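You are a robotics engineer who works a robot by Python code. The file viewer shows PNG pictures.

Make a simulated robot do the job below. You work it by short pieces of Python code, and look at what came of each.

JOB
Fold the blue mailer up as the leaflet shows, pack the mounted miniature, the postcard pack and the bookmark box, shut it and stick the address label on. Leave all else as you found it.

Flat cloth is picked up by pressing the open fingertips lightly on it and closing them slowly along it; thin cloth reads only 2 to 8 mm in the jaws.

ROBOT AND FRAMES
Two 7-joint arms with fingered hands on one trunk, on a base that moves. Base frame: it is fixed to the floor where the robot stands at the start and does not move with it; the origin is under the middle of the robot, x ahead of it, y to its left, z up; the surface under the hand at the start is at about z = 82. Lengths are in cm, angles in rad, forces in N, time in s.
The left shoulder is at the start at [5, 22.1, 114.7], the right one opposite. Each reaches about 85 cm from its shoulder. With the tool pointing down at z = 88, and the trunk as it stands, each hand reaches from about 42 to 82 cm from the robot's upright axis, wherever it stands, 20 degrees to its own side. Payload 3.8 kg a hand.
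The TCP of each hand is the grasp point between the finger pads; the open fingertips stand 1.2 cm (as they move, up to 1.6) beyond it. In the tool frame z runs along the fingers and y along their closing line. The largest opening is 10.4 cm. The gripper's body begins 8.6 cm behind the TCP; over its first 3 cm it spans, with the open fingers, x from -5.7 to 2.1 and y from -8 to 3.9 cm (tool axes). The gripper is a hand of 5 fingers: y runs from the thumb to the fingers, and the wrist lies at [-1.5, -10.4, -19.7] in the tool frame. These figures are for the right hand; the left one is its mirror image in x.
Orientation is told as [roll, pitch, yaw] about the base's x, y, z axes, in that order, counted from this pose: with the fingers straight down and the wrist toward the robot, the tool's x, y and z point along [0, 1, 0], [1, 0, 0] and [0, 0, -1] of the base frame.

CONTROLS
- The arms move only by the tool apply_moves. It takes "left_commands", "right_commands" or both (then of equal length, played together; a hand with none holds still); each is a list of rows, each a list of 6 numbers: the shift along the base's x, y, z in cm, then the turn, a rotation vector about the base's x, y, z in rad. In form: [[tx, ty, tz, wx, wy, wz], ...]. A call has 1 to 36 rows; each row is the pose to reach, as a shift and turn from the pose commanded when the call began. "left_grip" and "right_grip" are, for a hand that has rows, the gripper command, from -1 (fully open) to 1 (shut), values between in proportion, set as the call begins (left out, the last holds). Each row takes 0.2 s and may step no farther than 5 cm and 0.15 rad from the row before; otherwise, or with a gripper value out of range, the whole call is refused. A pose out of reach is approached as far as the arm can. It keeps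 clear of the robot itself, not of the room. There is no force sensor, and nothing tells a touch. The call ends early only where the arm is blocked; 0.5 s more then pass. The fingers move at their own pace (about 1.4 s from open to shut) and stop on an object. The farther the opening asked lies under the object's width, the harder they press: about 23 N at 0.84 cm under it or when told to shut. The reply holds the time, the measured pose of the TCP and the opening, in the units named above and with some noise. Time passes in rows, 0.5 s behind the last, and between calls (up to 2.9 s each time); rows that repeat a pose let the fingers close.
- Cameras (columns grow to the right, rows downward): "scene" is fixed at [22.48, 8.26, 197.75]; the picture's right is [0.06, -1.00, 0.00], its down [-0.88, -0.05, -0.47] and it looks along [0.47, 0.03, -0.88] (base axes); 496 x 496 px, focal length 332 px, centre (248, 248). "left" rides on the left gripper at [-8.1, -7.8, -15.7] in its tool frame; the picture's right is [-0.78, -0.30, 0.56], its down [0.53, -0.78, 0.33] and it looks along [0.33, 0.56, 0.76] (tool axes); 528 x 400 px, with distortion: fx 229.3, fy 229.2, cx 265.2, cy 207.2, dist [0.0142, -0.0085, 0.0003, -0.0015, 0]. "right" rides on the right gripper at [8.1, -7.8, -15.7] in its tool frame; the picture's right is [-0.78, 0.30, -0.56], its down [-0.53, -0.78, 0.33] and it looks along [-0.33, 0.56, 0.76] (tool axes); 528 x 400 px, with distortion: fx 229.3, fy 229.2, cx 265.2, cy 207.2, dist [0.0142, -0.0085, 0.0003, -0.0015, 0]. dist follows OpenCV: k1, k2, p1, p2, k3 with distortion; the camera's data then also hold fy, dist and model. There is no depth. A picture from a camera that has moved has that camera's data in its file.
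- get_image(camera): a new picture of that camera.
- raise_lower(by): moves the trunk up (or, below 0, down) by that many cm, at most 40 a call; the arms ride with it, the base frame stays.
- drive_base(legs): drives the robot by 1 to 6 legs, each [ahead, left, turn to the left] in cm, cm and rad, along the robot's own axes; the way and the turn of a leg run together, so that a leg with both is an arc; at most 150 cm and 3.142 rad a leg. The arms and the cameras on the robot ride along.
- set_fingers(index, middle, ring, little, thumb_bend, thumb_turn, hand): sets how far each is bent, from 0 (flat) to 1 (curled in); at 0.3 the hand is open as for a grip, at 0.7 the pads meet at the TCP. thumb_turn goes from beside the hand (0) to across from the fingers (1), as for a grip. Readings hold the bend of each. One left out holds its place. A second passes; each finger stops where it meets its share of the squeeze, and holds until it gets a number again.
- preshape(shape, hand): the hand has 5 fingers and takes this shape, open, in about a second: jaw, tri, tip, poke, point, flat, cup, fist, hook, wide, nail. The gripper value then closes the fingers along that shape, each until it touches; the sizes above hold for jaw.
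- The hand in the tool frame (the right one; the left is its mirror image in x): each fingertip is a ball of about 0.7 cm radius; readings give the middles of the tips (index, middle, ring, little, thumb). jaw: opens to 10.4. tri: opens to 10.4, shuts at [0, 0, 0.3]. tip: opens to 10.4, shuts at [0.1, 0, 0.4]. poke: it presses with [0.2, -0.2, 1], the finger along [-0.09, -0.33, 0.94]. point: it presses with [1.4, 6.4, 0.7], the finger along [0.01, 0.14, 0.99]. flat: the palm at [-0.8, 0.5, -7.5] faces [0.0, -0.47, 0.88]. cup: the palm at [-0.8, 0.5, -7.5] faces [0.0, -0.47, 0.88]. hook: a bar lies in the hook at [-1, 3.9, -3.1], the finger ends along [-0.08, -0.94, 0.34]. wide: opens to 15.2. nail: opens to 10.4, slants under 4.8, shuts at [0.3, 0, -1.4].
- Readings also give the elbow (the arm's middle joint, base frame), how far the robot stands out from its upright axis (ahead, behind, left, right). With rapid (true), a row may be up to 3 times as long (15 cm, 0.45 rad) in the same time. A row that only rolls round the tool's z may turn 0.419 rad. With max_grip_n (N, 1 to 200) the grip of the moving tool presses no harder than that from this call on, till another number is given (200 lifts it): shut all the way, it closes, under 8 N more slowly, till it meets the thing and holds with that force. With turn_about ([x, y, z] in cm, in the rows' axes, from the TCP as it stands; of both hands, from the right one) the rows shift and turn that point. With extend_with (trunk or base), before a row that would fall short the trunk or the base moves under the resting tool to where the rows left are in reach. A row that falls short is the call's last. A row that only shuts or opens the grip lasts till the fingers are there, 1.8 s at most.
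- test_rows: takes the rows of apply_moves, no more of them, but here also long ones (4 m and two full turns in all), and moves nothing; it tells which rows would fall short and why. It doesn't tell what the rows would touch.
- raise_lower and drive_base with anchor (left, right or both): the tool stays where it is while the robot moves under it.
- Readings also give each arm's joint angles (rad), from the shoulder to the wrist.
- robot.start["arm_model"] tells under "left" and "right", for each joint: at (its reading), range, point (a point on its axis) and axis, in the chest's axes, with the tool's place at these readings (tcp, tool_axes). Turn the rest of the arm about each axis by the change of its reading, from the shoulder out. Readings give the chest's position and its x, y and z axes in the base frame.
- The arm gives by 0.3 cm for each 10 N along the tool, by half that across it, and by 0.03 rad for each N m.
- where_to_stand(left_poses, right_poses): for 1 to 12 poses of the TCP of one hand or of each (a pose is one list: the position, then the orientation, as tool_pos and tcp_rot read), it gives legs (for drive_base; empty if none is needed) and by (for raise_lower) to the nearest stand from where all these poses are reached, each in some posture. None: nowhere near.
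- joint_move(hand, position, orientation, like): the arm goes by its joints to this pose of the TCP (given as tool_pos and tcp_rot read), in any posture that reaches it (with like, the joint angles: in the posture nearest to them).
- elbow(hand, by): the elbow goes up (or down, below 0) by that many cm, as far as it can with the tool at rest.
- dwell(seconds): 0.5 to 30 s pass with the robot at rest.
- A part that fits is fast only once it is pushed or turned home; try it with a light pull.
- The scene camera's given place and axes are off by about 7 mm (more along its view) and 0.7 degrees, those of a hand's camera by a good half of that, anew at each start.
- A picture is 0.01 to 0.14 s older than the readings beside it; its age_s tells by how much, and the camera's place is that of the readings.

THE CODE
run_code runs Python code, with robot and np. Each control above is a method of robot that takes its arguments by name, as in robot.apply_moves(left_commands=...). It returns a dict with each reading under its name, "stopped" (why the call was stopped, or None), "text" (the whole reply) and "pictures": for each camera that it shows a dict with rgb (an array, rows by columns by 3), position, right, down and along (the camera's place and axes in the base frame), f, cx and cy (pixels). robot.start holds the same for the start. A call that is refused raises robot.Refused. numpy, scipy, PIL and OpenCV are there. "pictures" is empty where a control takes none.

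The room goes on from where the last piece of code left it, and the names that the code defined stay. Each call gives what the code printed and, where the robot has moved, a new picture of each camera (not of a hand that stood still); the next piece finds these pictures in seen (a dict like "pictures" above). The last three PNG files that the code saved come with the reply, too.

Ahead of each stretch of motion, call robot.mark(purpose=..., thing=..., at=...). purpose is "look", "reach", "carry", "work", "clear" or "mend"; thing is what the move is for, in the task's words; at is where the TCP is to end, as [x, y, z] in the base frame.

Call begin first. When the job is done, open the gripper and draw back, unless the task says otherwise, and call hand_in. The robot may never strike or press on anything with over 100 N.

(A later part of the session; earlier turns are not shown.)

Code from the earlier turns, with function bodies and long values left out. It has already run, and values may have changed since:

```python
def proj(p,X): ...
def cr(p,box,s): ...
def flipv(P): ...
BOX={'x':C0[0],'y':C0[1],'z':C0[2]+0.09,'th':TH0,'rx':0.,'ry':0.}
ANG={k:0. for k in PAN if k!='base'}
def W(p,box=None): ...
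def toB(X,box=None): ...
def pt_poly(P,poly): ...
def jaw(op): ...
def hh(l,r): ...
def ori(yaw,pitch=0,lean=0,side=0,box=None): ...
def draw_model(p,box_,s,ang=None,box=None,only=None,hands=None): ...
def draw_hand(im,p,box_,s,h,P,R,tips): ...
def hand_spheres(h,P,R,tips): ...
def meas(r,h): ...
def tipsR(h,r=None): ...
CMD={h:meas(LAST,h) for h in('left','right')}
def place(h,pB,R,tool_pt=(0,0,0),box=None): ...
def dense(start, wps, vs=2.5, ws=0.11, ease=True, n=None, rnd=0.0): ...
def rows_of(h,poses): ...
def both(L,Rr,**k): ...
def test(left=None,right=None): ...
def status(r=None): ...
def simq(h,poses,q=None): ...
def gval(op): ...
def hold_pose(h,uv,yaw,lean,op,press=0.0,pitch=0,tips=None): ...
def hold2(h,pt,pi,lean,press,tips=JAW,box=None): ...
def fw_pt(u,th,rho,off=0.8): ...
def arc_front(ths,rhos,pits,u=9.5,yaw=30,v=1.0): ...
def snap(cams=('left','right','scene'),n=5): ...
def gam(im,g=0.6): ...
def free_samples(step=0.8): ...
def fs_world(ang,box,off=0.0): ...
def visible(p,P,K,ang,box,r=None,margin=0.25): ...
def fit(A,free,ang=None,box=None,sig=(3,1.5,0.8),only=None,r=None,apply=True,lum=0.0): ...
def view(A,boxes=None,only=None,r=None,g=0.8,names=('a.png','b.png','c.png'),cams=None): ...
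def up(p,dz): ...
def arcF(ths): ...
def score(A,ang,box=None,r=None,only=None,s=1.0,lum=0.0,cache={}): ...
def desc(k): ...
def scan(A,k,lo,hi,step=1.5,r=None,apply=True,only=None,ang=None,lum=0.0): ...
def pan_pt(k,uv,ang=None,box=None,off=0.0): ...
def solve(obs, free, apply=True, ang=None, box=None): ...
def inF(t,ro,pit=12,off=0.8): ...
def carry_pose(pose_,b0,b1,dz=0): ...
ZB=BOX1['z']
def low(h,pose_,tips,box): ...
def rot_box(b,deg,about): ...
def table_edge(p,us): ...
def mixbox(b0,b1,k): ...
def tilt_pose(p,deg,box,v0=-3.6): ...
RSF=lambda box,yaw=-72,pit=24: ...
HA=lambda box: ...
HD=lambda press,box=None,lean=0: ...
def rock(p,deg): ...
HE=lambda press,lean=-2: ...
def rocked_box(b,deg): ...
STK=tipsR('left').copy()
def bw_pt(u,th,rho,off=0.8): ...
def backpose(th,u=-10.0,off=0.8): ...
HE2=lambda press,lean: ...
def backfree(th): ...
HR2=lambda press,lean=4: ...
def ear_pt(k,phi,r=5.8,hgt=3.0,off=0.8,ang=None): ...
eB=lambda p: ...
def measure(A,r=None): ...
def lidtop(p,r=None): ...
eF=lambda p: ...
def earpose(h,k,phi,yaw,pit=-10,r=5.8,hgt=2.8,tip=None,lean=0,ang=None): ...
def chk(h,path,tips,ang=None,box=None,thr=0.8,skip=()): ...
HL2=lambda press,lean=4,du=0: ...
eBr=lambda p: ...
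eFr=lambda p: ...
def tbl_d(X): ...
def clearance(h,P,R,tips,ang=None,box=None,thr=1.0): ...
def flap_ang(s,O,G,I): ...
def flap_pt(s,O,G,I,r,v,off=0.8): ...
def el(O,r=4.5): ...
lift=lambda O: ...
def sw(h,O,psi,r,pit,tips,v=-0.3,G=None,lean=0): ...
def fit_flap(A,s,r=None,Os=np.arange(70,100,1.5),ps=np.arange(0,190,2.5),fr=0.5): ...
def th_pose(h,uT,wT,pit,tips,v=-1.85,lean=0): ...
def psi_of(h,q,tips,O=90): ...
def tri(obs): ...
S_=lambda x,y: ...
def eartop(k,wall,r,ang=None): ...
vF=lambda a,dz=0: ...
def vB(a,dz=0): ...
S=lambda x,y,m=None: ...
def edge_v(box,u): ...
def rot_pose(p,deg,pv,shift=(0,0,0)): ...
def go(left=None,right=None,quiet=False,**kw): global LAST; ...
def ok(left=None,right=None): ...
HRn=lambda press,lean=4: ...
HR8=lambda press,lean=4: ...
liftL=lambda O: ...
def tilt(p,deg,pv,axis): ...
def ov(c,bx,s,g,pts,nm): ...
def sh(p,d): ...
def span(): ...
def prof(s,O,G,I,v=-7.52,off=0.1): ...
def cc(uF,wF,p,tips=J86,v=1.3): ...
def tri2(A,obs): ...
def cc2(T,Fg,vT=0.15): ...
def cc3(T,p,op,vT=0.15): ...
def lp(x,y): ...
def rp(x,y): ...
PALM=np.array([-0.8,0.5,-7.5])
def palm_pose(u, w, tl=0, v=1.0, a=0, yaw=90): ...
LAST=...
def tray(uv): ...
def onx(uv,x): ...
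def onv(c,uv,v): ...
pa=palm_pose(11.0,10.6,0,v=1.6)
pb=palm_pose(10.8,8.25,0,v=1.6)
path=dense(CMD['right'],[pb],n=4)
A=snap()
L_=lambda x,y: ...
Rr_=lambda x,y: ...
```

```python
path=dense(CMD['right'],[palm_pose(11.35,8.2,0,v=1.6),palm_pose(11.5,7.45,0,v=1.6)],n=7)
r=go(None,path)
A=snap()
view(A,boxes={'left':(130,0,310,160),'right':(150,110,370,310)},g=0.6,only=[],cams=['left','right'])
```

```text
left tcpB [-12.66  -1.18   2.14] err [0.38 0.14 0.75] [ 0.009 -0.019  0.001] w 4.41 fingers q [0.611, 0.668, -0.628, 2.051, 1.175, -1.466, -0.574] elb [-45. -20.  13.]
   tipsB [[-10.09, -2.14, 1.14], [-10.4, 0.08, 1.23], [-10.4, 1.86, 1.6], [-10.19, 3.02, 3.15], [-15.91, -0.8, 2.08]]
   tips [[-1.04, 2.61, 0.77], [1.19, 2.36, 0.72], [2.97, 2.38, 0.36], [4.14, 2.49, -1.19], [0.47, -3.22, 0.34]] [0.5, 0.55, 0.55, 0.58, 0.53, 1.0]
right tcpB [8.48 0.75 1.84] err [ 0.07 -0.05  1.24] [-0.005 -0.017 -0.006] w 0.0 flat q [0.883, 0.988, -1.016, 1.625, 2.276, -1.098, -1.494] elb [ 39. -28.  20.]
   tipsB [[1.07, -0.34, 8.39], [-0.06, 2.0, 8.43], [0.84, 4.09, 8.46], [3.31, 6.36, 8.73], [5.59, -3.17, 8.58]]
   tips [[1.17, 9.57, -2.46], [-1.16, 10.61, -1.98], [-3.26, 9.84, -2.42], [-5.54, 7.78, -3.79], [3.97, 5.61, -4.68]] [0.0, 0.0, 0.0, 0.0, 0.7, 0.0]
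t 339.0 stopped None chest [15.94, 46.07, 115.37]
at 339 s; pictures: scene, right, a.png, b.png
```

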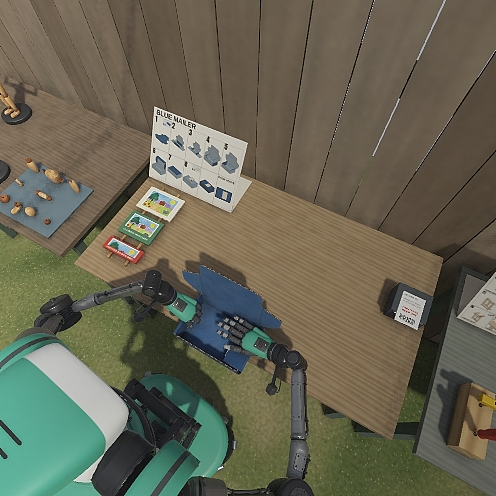

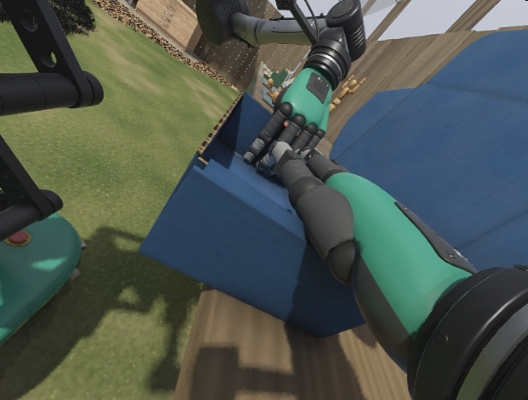

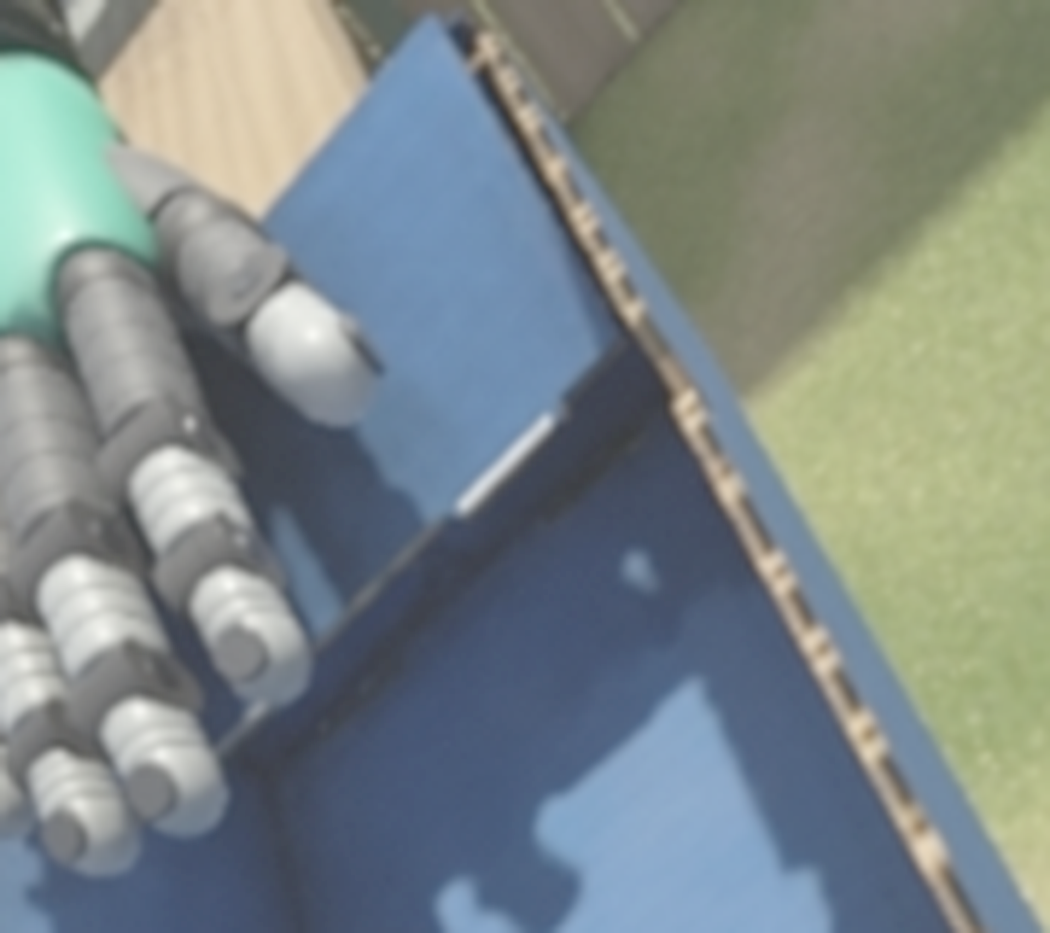

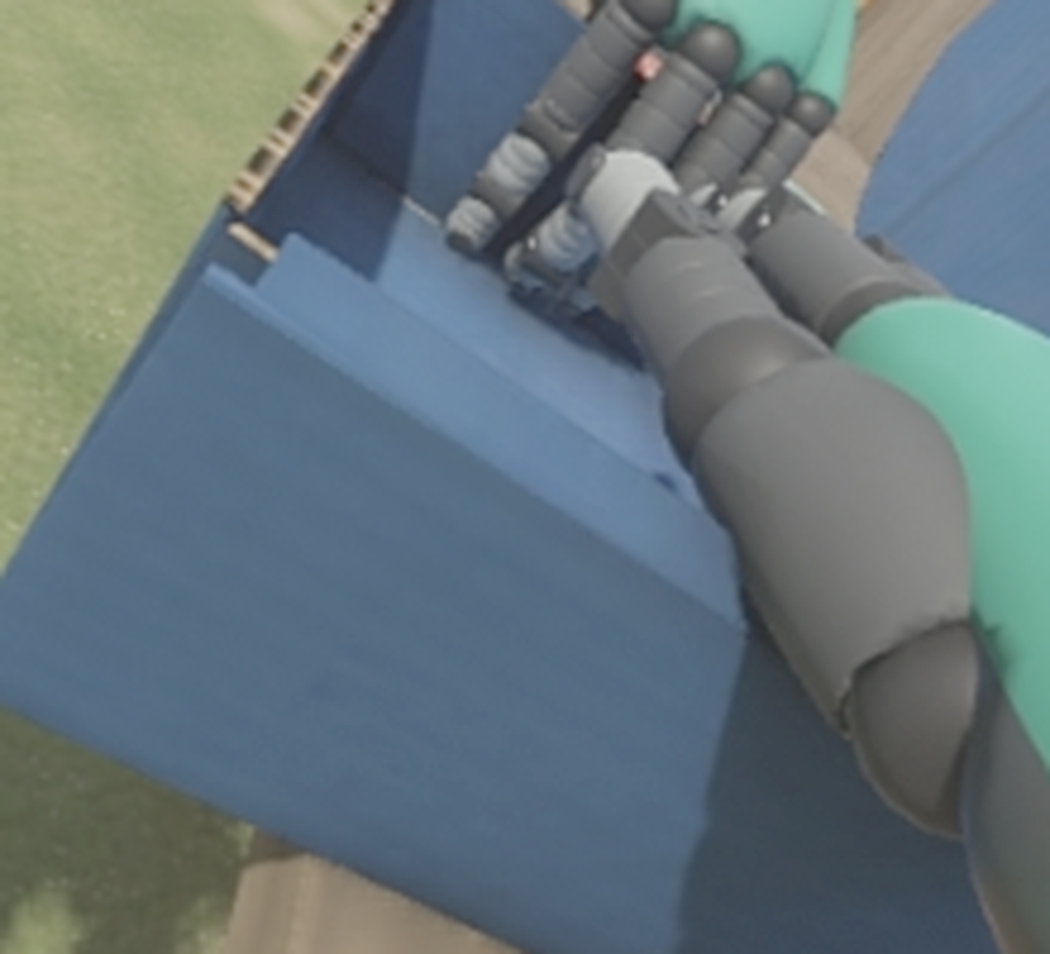

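```python
for nm,obs in dict(top={'left':L_(432,12),'right':Rr_(289,231)},walltop={'left':L_(462,23),'right':Rr_(210,266)},ear={'left':L_(488,38),'right':Rr_(230,228)}).items():
    X,e=tri2(A,obs); print(nm,toB(X).round(2),e)
print('tab',onv('left',L_(553,416),-5.26),onv('left',L_(459,511),-2.76))
P_,R_=meas(LAST,'right'); print('palm',toB(P_+R_@PALM))
gam(cr(A['right'],(180,145,230,195),20),0.6).save('a.png')
gam(cr(A['right'],(270,190,400,350),6),0.4).save('b.png')
m=proj(A['scene'],W([12,0,8]))[0].astype(int); gam(cr(A['scene'],(m[0]-45,m[1]-45,m[0]+45,m[1]+45),11),0.7).save('c.png')
```

```text
top [12.64 -7.27  7.96] [0.12, 0.12]
walltop [12.96 -7.61  7.38] [0.07, 0.07]
ear [11.91 -7.78  7.29] [0.18, 0.18]
tab [ 6.31 -5.26  4.6 ] [ 6.21 -2.76  4.64]
palm [11.454  1.567  8.737]
at 339 s; pictures: a.png, b.png, c.png
```

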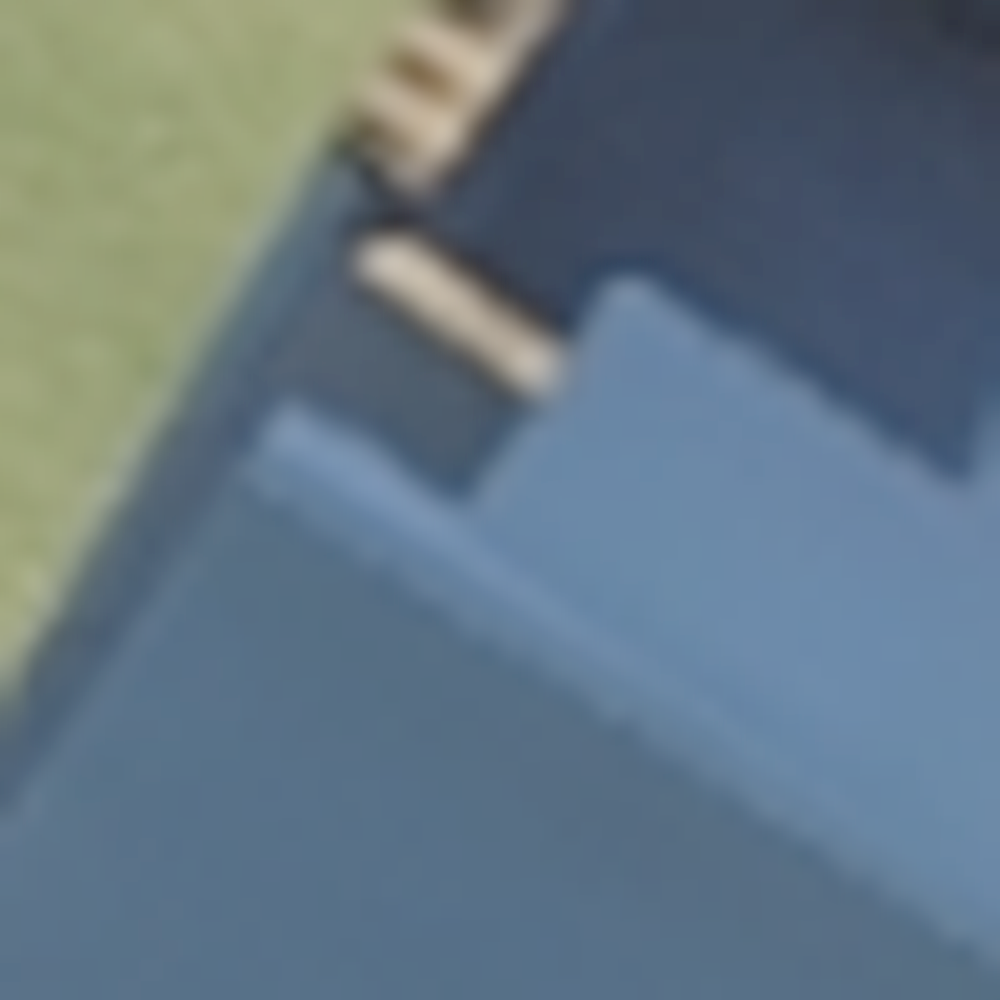

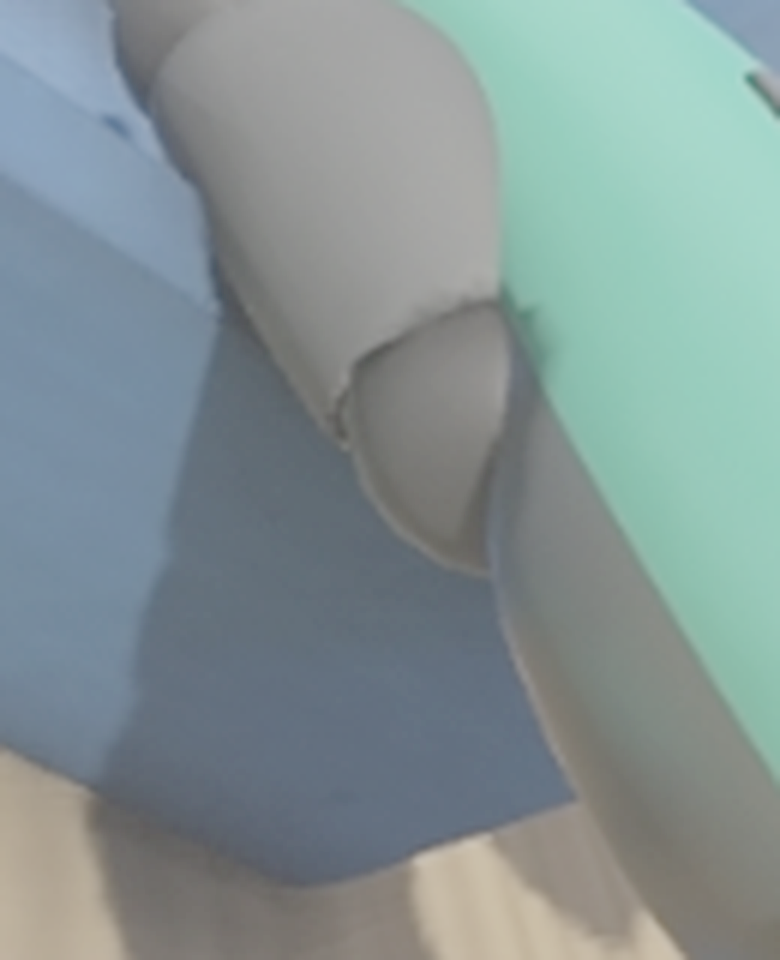

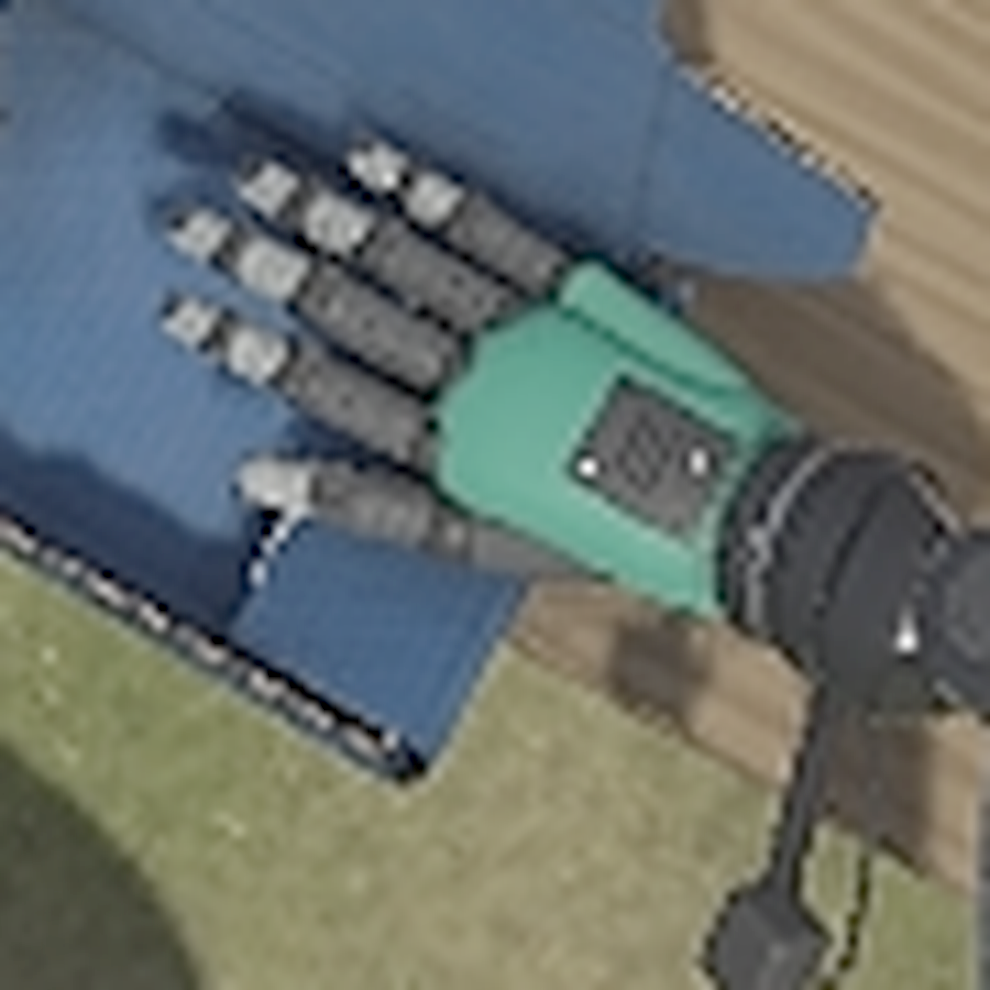

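```python
print('STK',STK)
def thT(C,psi,d=1.0,r=0.9):
    s,c=np.sin(np.radians(psi)),np.cos(np.radians(psi)); return np.array(C)+d*np.array([-s,c])+r*np.array([c,s])
TH=np.array([0,-5.2,0.3])
def tp_pose(T,pitch,v=0.15,th=TH): return place('right',(T[0],v,T[1]),ori(90,pitch,0),th)
p0=CMD['right']
mid=place('right',(7.0,0.2,12.0),ori(90,-22,0))
pre=tp_pose((9.2,9.6),-52); inn=tp_pose((11.2,8.45),-52)
rot=[tp_pose(thT(C,ps),pt) for C,ps,pt in [((12.7,8.15),105,-32),((12.9,8.25),75,-3),((12.7,8.3),45,25),((12.3,8.32),15,52),((12.2,8.32),0,68)]]
pth=dense(p0,[sh(p0,(0,0,4)),mid,pre,inn]+rot,vs=3,ws=0.14)
print(len(pth),ok(None,pth))
```

```text
STK [[ 1.14  9.63 -2.51]
 [-0.98 -0.7  -5.9 ]
 [-2.48 -0.98 -6.18]
 [-3.7  -1.03 -6.71]
 [ 1.78  3.02 -2.72]]
29 True
at 339 s; pictures: scene
```

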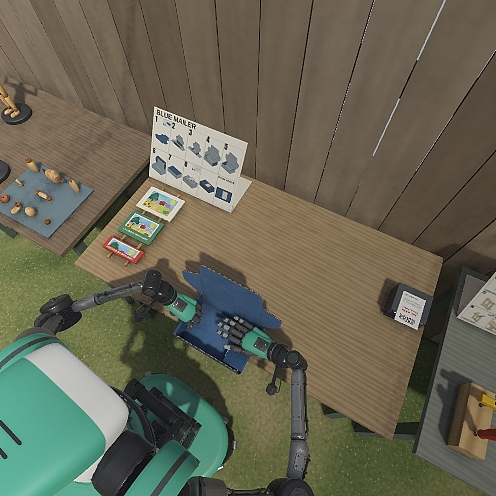

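```python
path=dense(p0,[sh(p0,(-0.1,0,3.5))+(1.5,),mid],vs=3,ws=0.14)
robot.mark(purpose='mend',thing='right inner panel of the blue mailer',at=mid[0].round(1).tolist())
r=go(None,path,quiet=True)
r=robot.preshape(shape='jaw',hand='right'); LAST=r; status(r)
A=snap()
a,b=fit(A,['pose'],sig=(1.2,0.7),apply=False); print(toB([b['x'],b['y'],ZB])); BOX.update(b)
view(A,boxes={'left':(130,0,350,200),'right':(90,130,370,380)},g=0.6,only=[],cams=['left','right'])
```

```text
left tcpB [-12.64  -1.36   2.13] err [ 0.4  -0.04  0.74] [ 0.011 -0.018  0.   ] w 4.41 fingers q [0.613, 0.668, -0.627, 2.053, 1.178, -1.47, -0.572] elb [-45. -21.  12.]
   tipsB [[-10.08, -2.32, 1.12], [-10.47, -0.13, 1.21], [-10.37, 1.68, 1.6], [-10.16, 2.84, 3.14], [-15.88, -0.97, 2.07]]
   tips [[-1.04, 2.61, 0.77], [1.16, 2.27, 0.74], [2.97, 2.38, 0.36], [4.14, 2.49, -1.19], [0.47, -3.22, 0.34]] [0.5, 0.55, 0.55, 0.58, 0.53, 1.0]
right tcpB [ 7.1   0.25 12.12] err [0.1  0.05 0.12] [ 0.003  0.002 -0.001] w 9.73 jaw q [1.496, 0.784, -1.278, 1.901, 1.609, -1.529, -0.564] elb [ 35. -19.  29.]
   tipsB [[1.63, -0.36, 9.61], [1.53, 1.4, 9.62], [1.31, 3.05, 9.96], [0.95, 4.65, 11.86], [12.21, -0.81, 13.75]]
   tips [[0.62, 6.01, 0.29], [-1.14, 6.1, 0.24], [-2.79, 6.18, -0.15], [-4.39, 5.81, -2.05], [1.05, -5.35, 0.39]] [0.3, 0.29, 0.28, 0.28, 0.32, 0.87]
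t 342.7 stopped None chest [16.1, 45.92, 115.22]
fit {'x': 49.47, 'y': 20.3, 'th': -0.455} th deg -26.09 score 23.47
[0.181 0.146 0.   ]
at 345 s; pictures: scene, right, a.png, b.png
```

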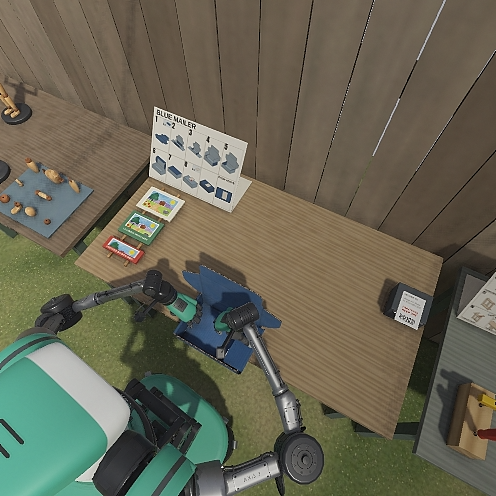

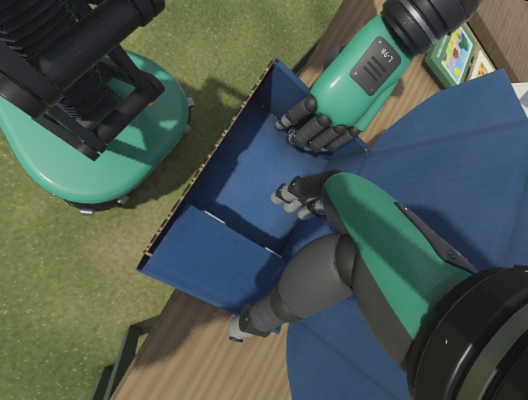

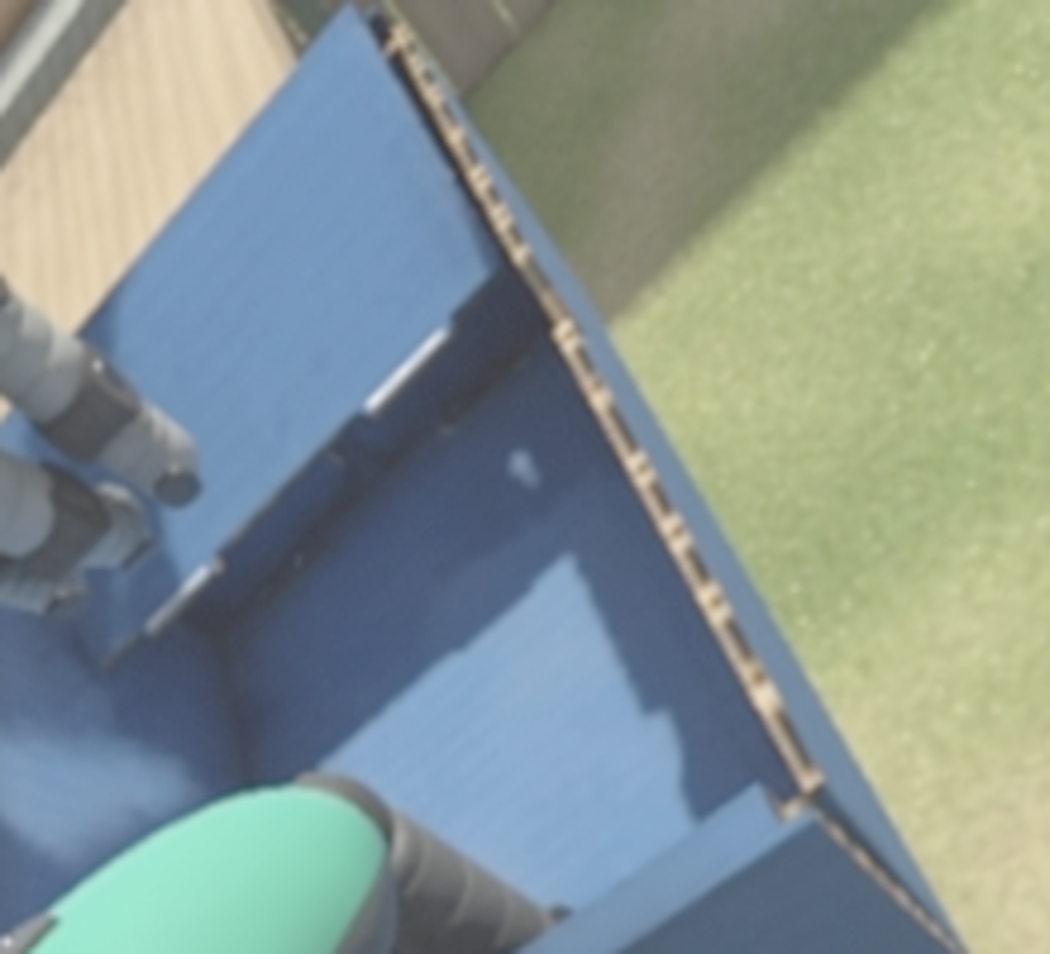

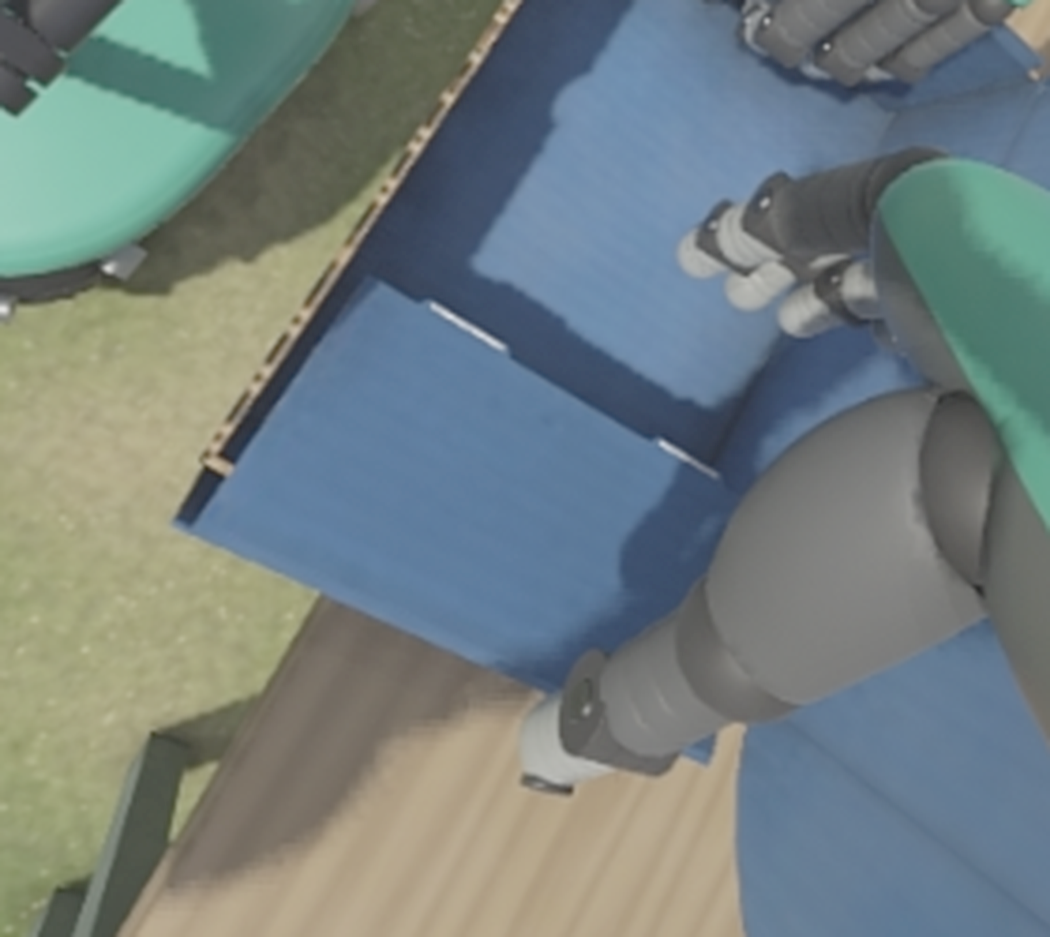

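```python
rq=lambda x,y:(90+x/3.75-.5,130+y/3.75-.5)
res={}
for nm,obs in dict(top={'left':lp(349,5),'right':rq(192,532)},tabF={'left':lp(446,331),'right':rq(431,304)},tabB={'left':lp(368,409),'right':rq(505,348)}).items():
    X,e=tri2(A,obs); res[nm]=toB(X); print(nm,toB(X).round(2),e)
ANG.update(Or=80,Gr=42,Ir=82)
inn=tp_pose((11.45,8.55),-43)
path=dense(CMD['right'],[tp_pose((10.9,10.6),-38),inn+(0.9,)],vs=2.0,ws=0.1)
c=chk('right',path,jaw(8.8),thr=0.6); print(len(path),c)
if ok(None,path):
    robot.mark(purpose='mend',thing='right inner panel of the blue mailer',at=inn[0].round(1).tolist())
    r=go(None,path,right_grip=gval(8.8),quiet=True)
    r=robot.set_fingers(index=0.74,middle=0.74,ring=0.74,hand='right'); LAST=r; status(r)
    A=snap()
    view(A,boxes={'left':(130,0,350,200),'right':(110,130,370,380)},g=0.6,only=[],cams=['left','right'])
```

```text
top [13.21 -7.39  7.77] [0.19, 0.19]
tabF [ 5.98 -5.33  4.93] [0.23, 0.23]
tabB [ 5.97 -2.86  4.95] [0.21, 0.21]
8 {('Ir', 'thumb'): (0.31, 7)}
left tcpB [-12.82  -1.45   2.13] err [ 0.4  -0.04  0.74] [ 0.011 -0.018  0.   ] w 4.41 fingers q [0.613, 0.668, -0.627, 2.053, 1.178, -1.47, -0.572] elb [-46. -21.  12.]
   tipsB [[-10.27, -2.42, 1.12], [-10.65, -0.23, 1.21], [-10.55, 1.58, 1.6], [-10.33, 2.74, 3.14], [-16.07, -1.05, 2.07]]
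   tips [[-1.04, 2.61, 0.77], [1.16, 2.27, 0.74], [2.97, 2.38, 0.36], [4.14, 2.49, -1.19], [0.47, -3.22, 0.34]] [0.5, 0.55, 0.55, 0.58, 0.53, 1.0]
right tcpB [7.5  0.16 5.2 ] err [ 0.06  0.01 -0.03] [ 0.002  0.005 -0.001] w 4.46 fingers q [1.496, 0.586, -1.492, 1.81, 1.342, -1.662, -0.45] elb [ 30. -15.  27.]
   tipsB [[7.05, -0.45, 4.62], [6.45, 1.26, 4.12], [6.56, 3.06, 4.77], [2.66, 4.59, 2.82], [11.48, 0.12, 8.52]]
   tips [[0.61, 0.72, 0.12], [-1.1, 1.51, 0.08], [-2.9, 0.99, -0.32], [-4.42, 5.18, -1.53], [0.03, -5.18, 0.26]] [0.71, 0.66, 0.7, 0.37, 0.38, 0.99]
t 350.3 stopped None chest [16.09, 45.92, 115.22]
at 351 s; pictures: scene, right, a.png, b.png
```

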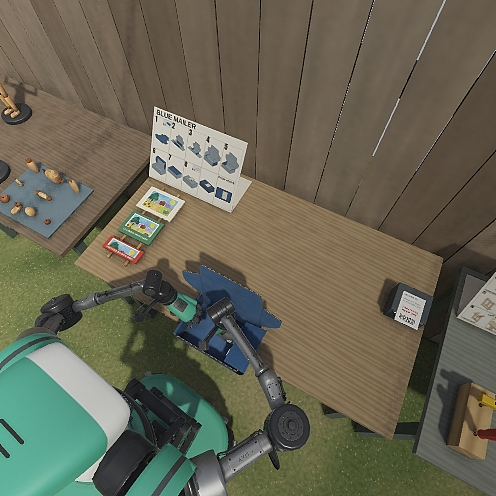

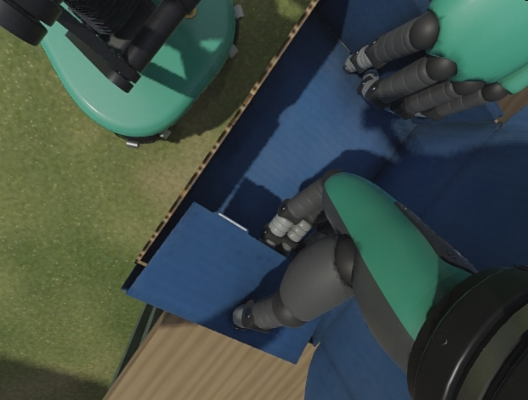

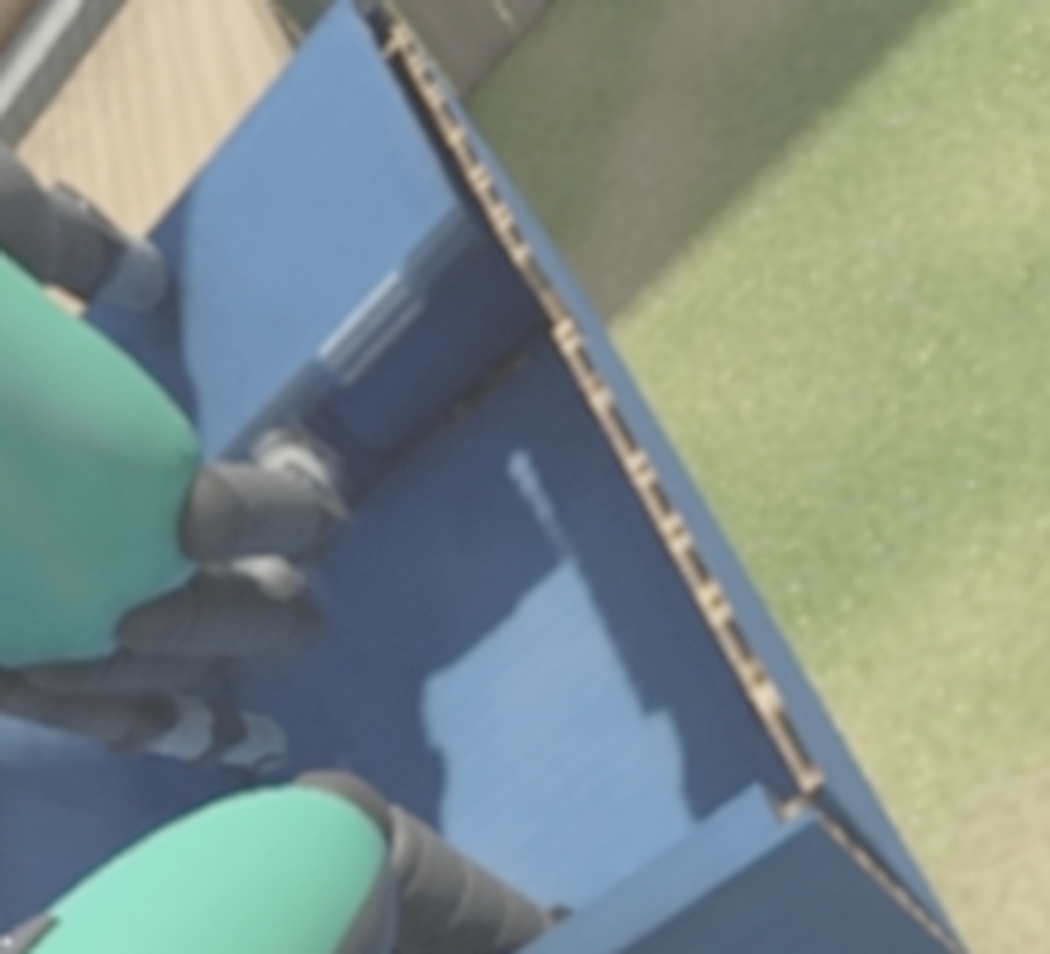

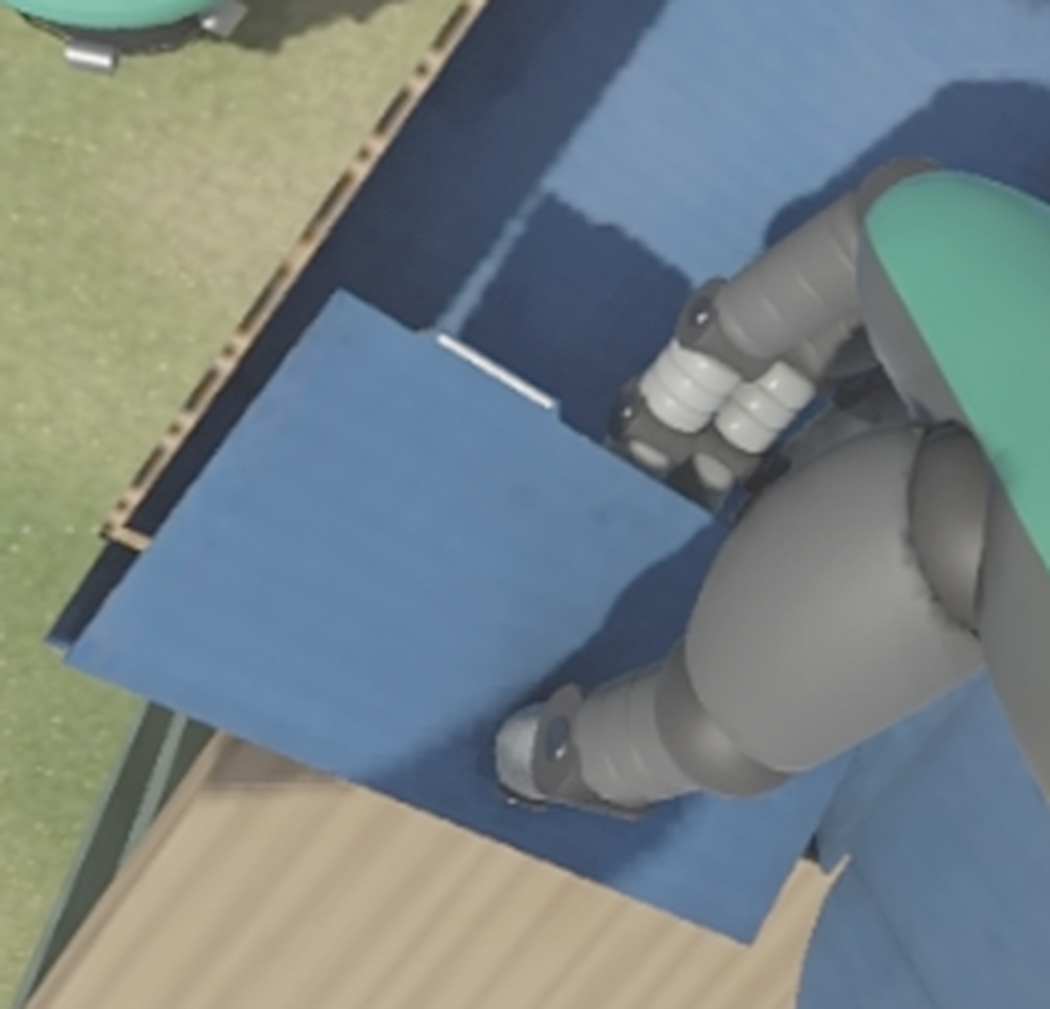

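```python
A=snap()
g=robot.get_image(camera='right'); print([k for k in g if k!='pictures'][:40])
if 'right_fingertips' in g: LAST=g; status(g)
view(A,boxes={'left':(130,0,350,200),'right':(110,130,370,380)},g=0.6,only=[],cams=['left','right'])
gam(cr(A['right'],(240,190,340,290),10),0.45).save('c.png')
```

```text
['stopped', 'text', 'taken']
at 351 s; pictures: a.png, b.png, c.png
```

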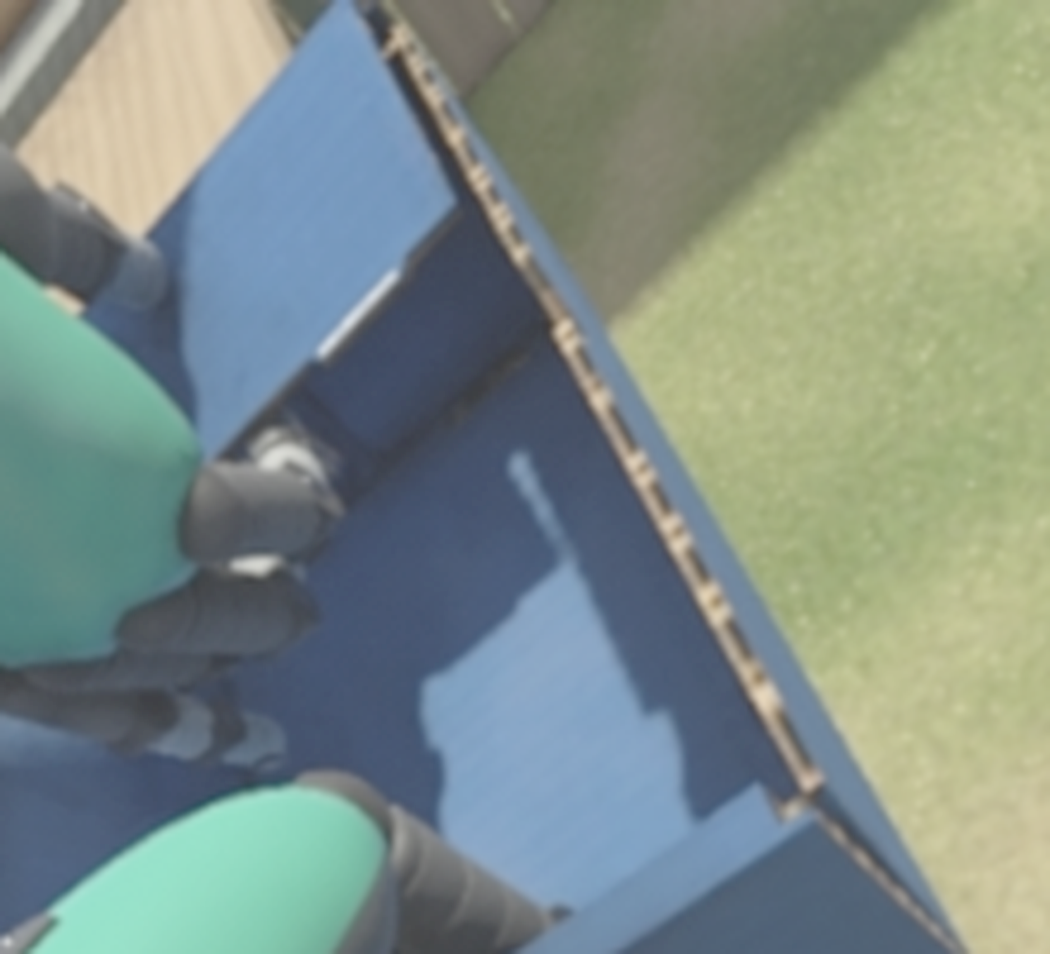

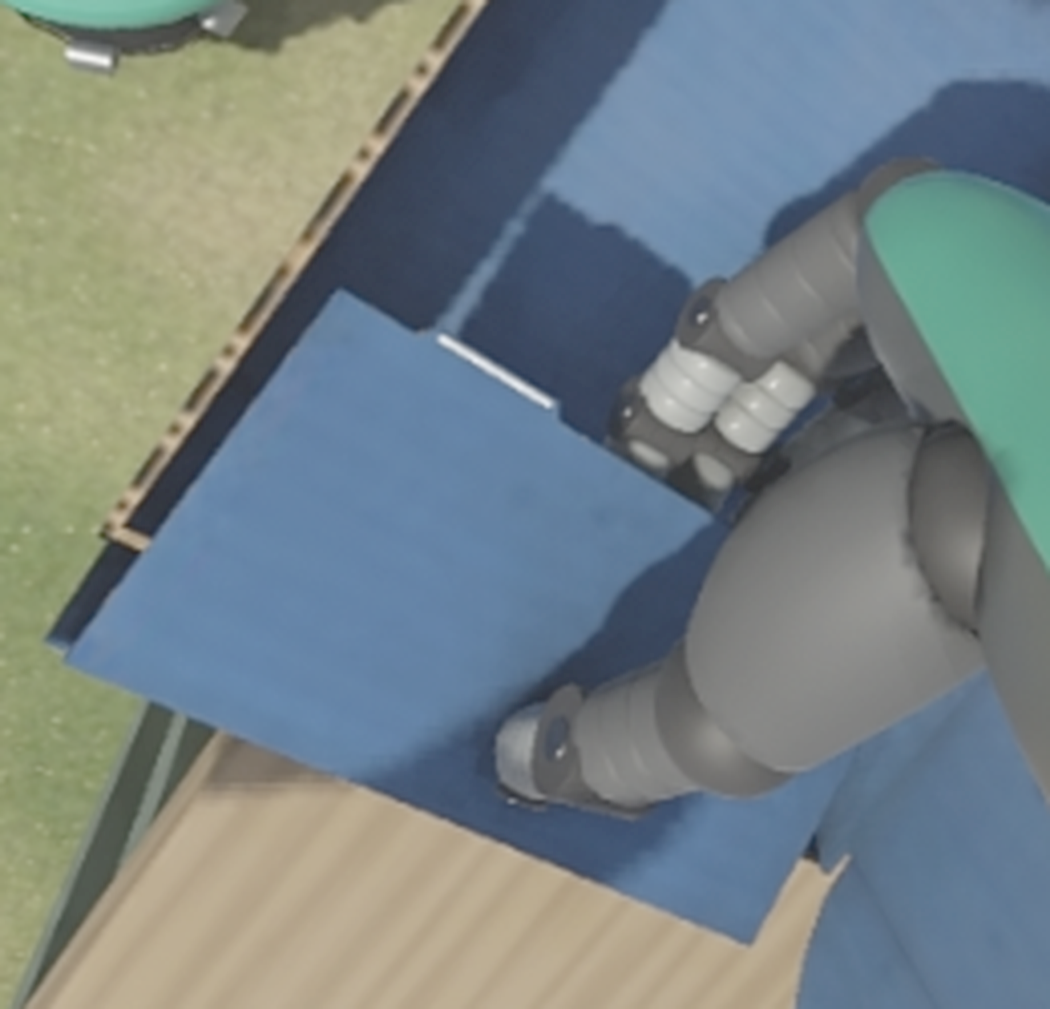

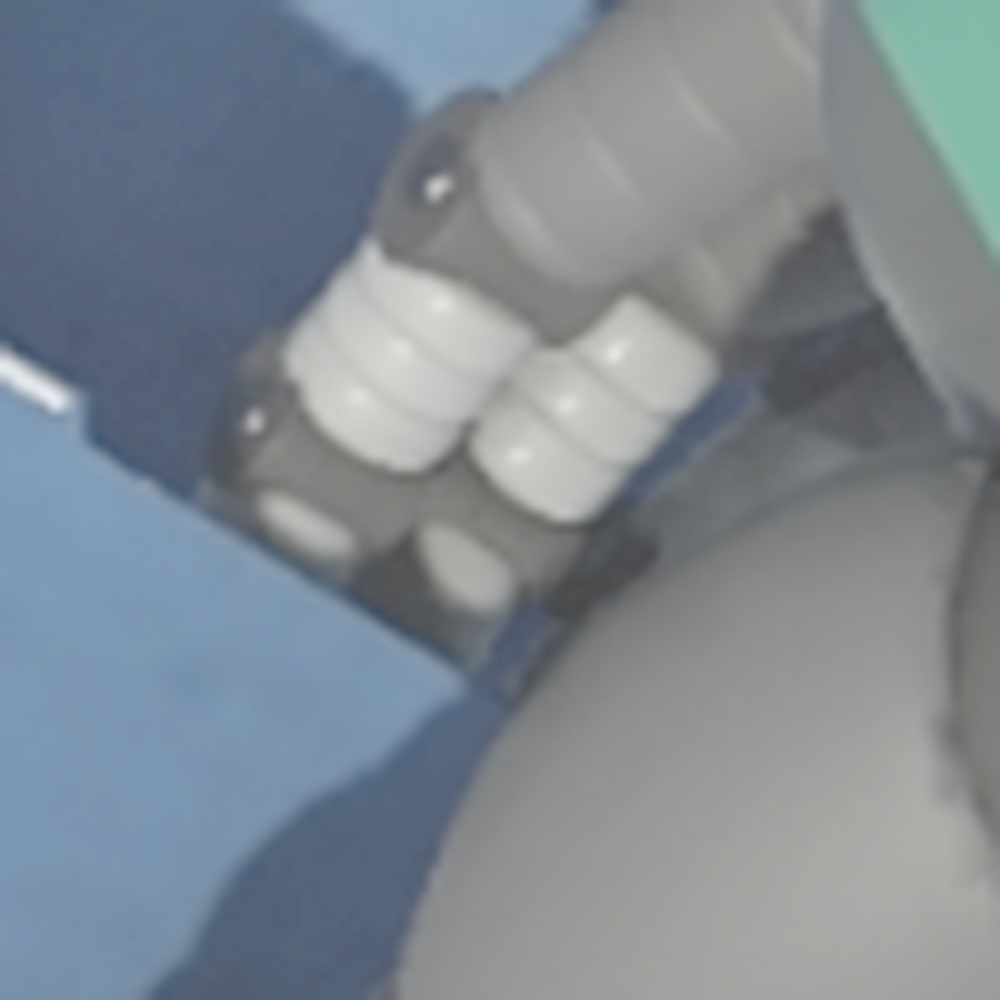

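```python
for nm,obs in dict(top={'left':lp(343,-8),'right':rp(66,661)},tabF={'left':lp(396,274),'right':rp(439,339)},tabB={'left':lp(320,355),'right':rp(552,405)},corner={'left':lp(456,204),'right':rp(340,288)},ear={'left':lp(399,35),'right':rp(112,533)}).items():
    X,e=tri2(A,obs); print(nm,toB(X).round(2),e)
r=robot.dwell(seconds=0.5); LAST=r; status(r)
```

```text
top [14.1  -7.45  7.73] [0.13, 0.13]
tabF [ 6.7  -5.31  6.17] [0.15, 0.15]
tabB [ 6.63 -2.88  6.2 ] [0.15, 0.15]
corner [ 6.84 -7.2   6.18] [0.14, 0.14]
ear [12.18 -7.99  7.03] [0.13, 0.13]
left tcpB [-12.82  -1.45   2.13] err [ 0.4  -0.04  0.74] [ 0.011 -0.018  0.   ] w 4.41 fingers q [0.613, 0.668, -0.627, 2.053, 1.178, -1.47, -0.572] elb [-46. -21.  12.]
   tipsB [[-10.27, -2.42, 1.12], [-10.65, -0.23, 1.21], [-10.55, 1.58, 1.6], [-10.33, 2.74, 3.14], [-16.07, -1.05, 2.07]]
   tips [[-1.04, 2.61, 0.77], [1.16, 2.27, 0.74], [2.97, 2.38, 0.36], [4.14, 2.49, -1.19], [0.47, -3.22, 0.34]] [0.5, 0.55, 0.55, 0.58, 0.53, 1.0]
right tcpB [7.5  0.16 5.19] err [ 0.06  0.01 -0.04] [ 0.002  0.005 -0.001] w 3.51 fingers q [1.496, 0.586, -1.492, 1.808, 1.342, -1.662, -0.45] elb [ 30. -15.  27.]
   tipsB [[7.59, -0.32, 5.45], [7.41, 1.28, 5.5], [7.1, 2.8, 5.73], [2.68, 4.44, 2.86], [11.48, 0.12, 8.51]]
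   tips [[0.48, -0.25, -0.13], [-1.12, -0.14, -0.29], [-2.64, -0.07, -0.67], [-4.27, 5.13, -1.55], [0.03, -5.18, 0.26]] [0.74, 0.74, 0.74, 0.37, 0.4, 0.99]
t 351.3 stopped None chest [16.1, 45.92, 115.22]
at 351 s; pictures: scene
```

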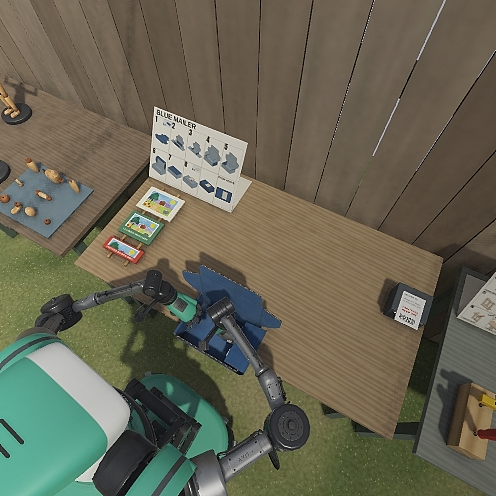

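```python
TH=np.array([0,-5.18,0.26])
rot=[tp_pose(thT(C,ps,2.15,rr),pt) for C,ps,pt,rr in [((13.8,8.0),98,-39,0.65),((13.8,8.0),80,-20,0.6),((13.75,8.05),67,-6,0.6),((13.65,8.1),55,7,0.65)]]
path=dense(CMD['right'],rot,vs=1.0,ws=0.1)
print(len(path))
if ok(None,path):
    robot.mark(purpose='mend',thing='right inner panel of the blue mailer',at=path[-1][0].round(1).tolist())
    r=go(None,path)
    A=snap()
    view(A,boxes={'left':(60,0,330,220),'right':(110,100,400,380)},g=0.6,only=[],cams=['left','right'])
```

```text
11
left tcpB [-12.81  -1.45   2.13] err [ 0.41 -0.04  0.74] [ 0.011 -0.018  0.   ] w 4.41 fingers q [0.613, 0.668, -0.627, 2.054, 1.178, -1.47, -0.572] elb [-46. -21.  12.]
   tipsB [[-10.25, -2.43, 1.12], [-10.64, -0.24, 1.21], [-10.54, 1.57, 1.6], [-10.32, 2.73, 3.14], [-16.06, -1.06, 2.07]]
   tips [[-1.04, 2.61, 0.77], [1.16, 2.27, 0.74], [2.97, 2.38, 0.36], [4.14, 2.49, -1.19], [0.47, -3.22, 0.34]] [0.5, 0.55, 0.55, 0.58, 0.53, 1.0]
right tcpB [ 7.3   0.05 10.8 ] err [ 0.16 -0.1  -0.  ] [0.005 0.003 0.001] w 3.51 fingers q [1.23, 1.012, -1.098, 1.881, 1.951, -1.208, -0.948] elb [ 39. -25.  26.]
   tipsB [[7.56, -0.43, 10.89], [7.47, 1.17, 11.07], [7.6, 2.77, 11.37], [2.4, 4.31, 13.0], [12.4, 0.03, 9.89]]
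   tips [[0.48, -0.25, -0.13], [-1.12, -0.14, -0.29], [-2.72, -0.23, -0.59], [-4.27, 5.13, -1.55], [0.03, -5.18, 0.26]] [0.74, 0.74, 0.74, 0.37, 0.4, 0.99]
t 353.7 stopped None chest [16.09, 45.9, 115.19]
at 354 s; pictures: scene, right, a.png, b.png
```

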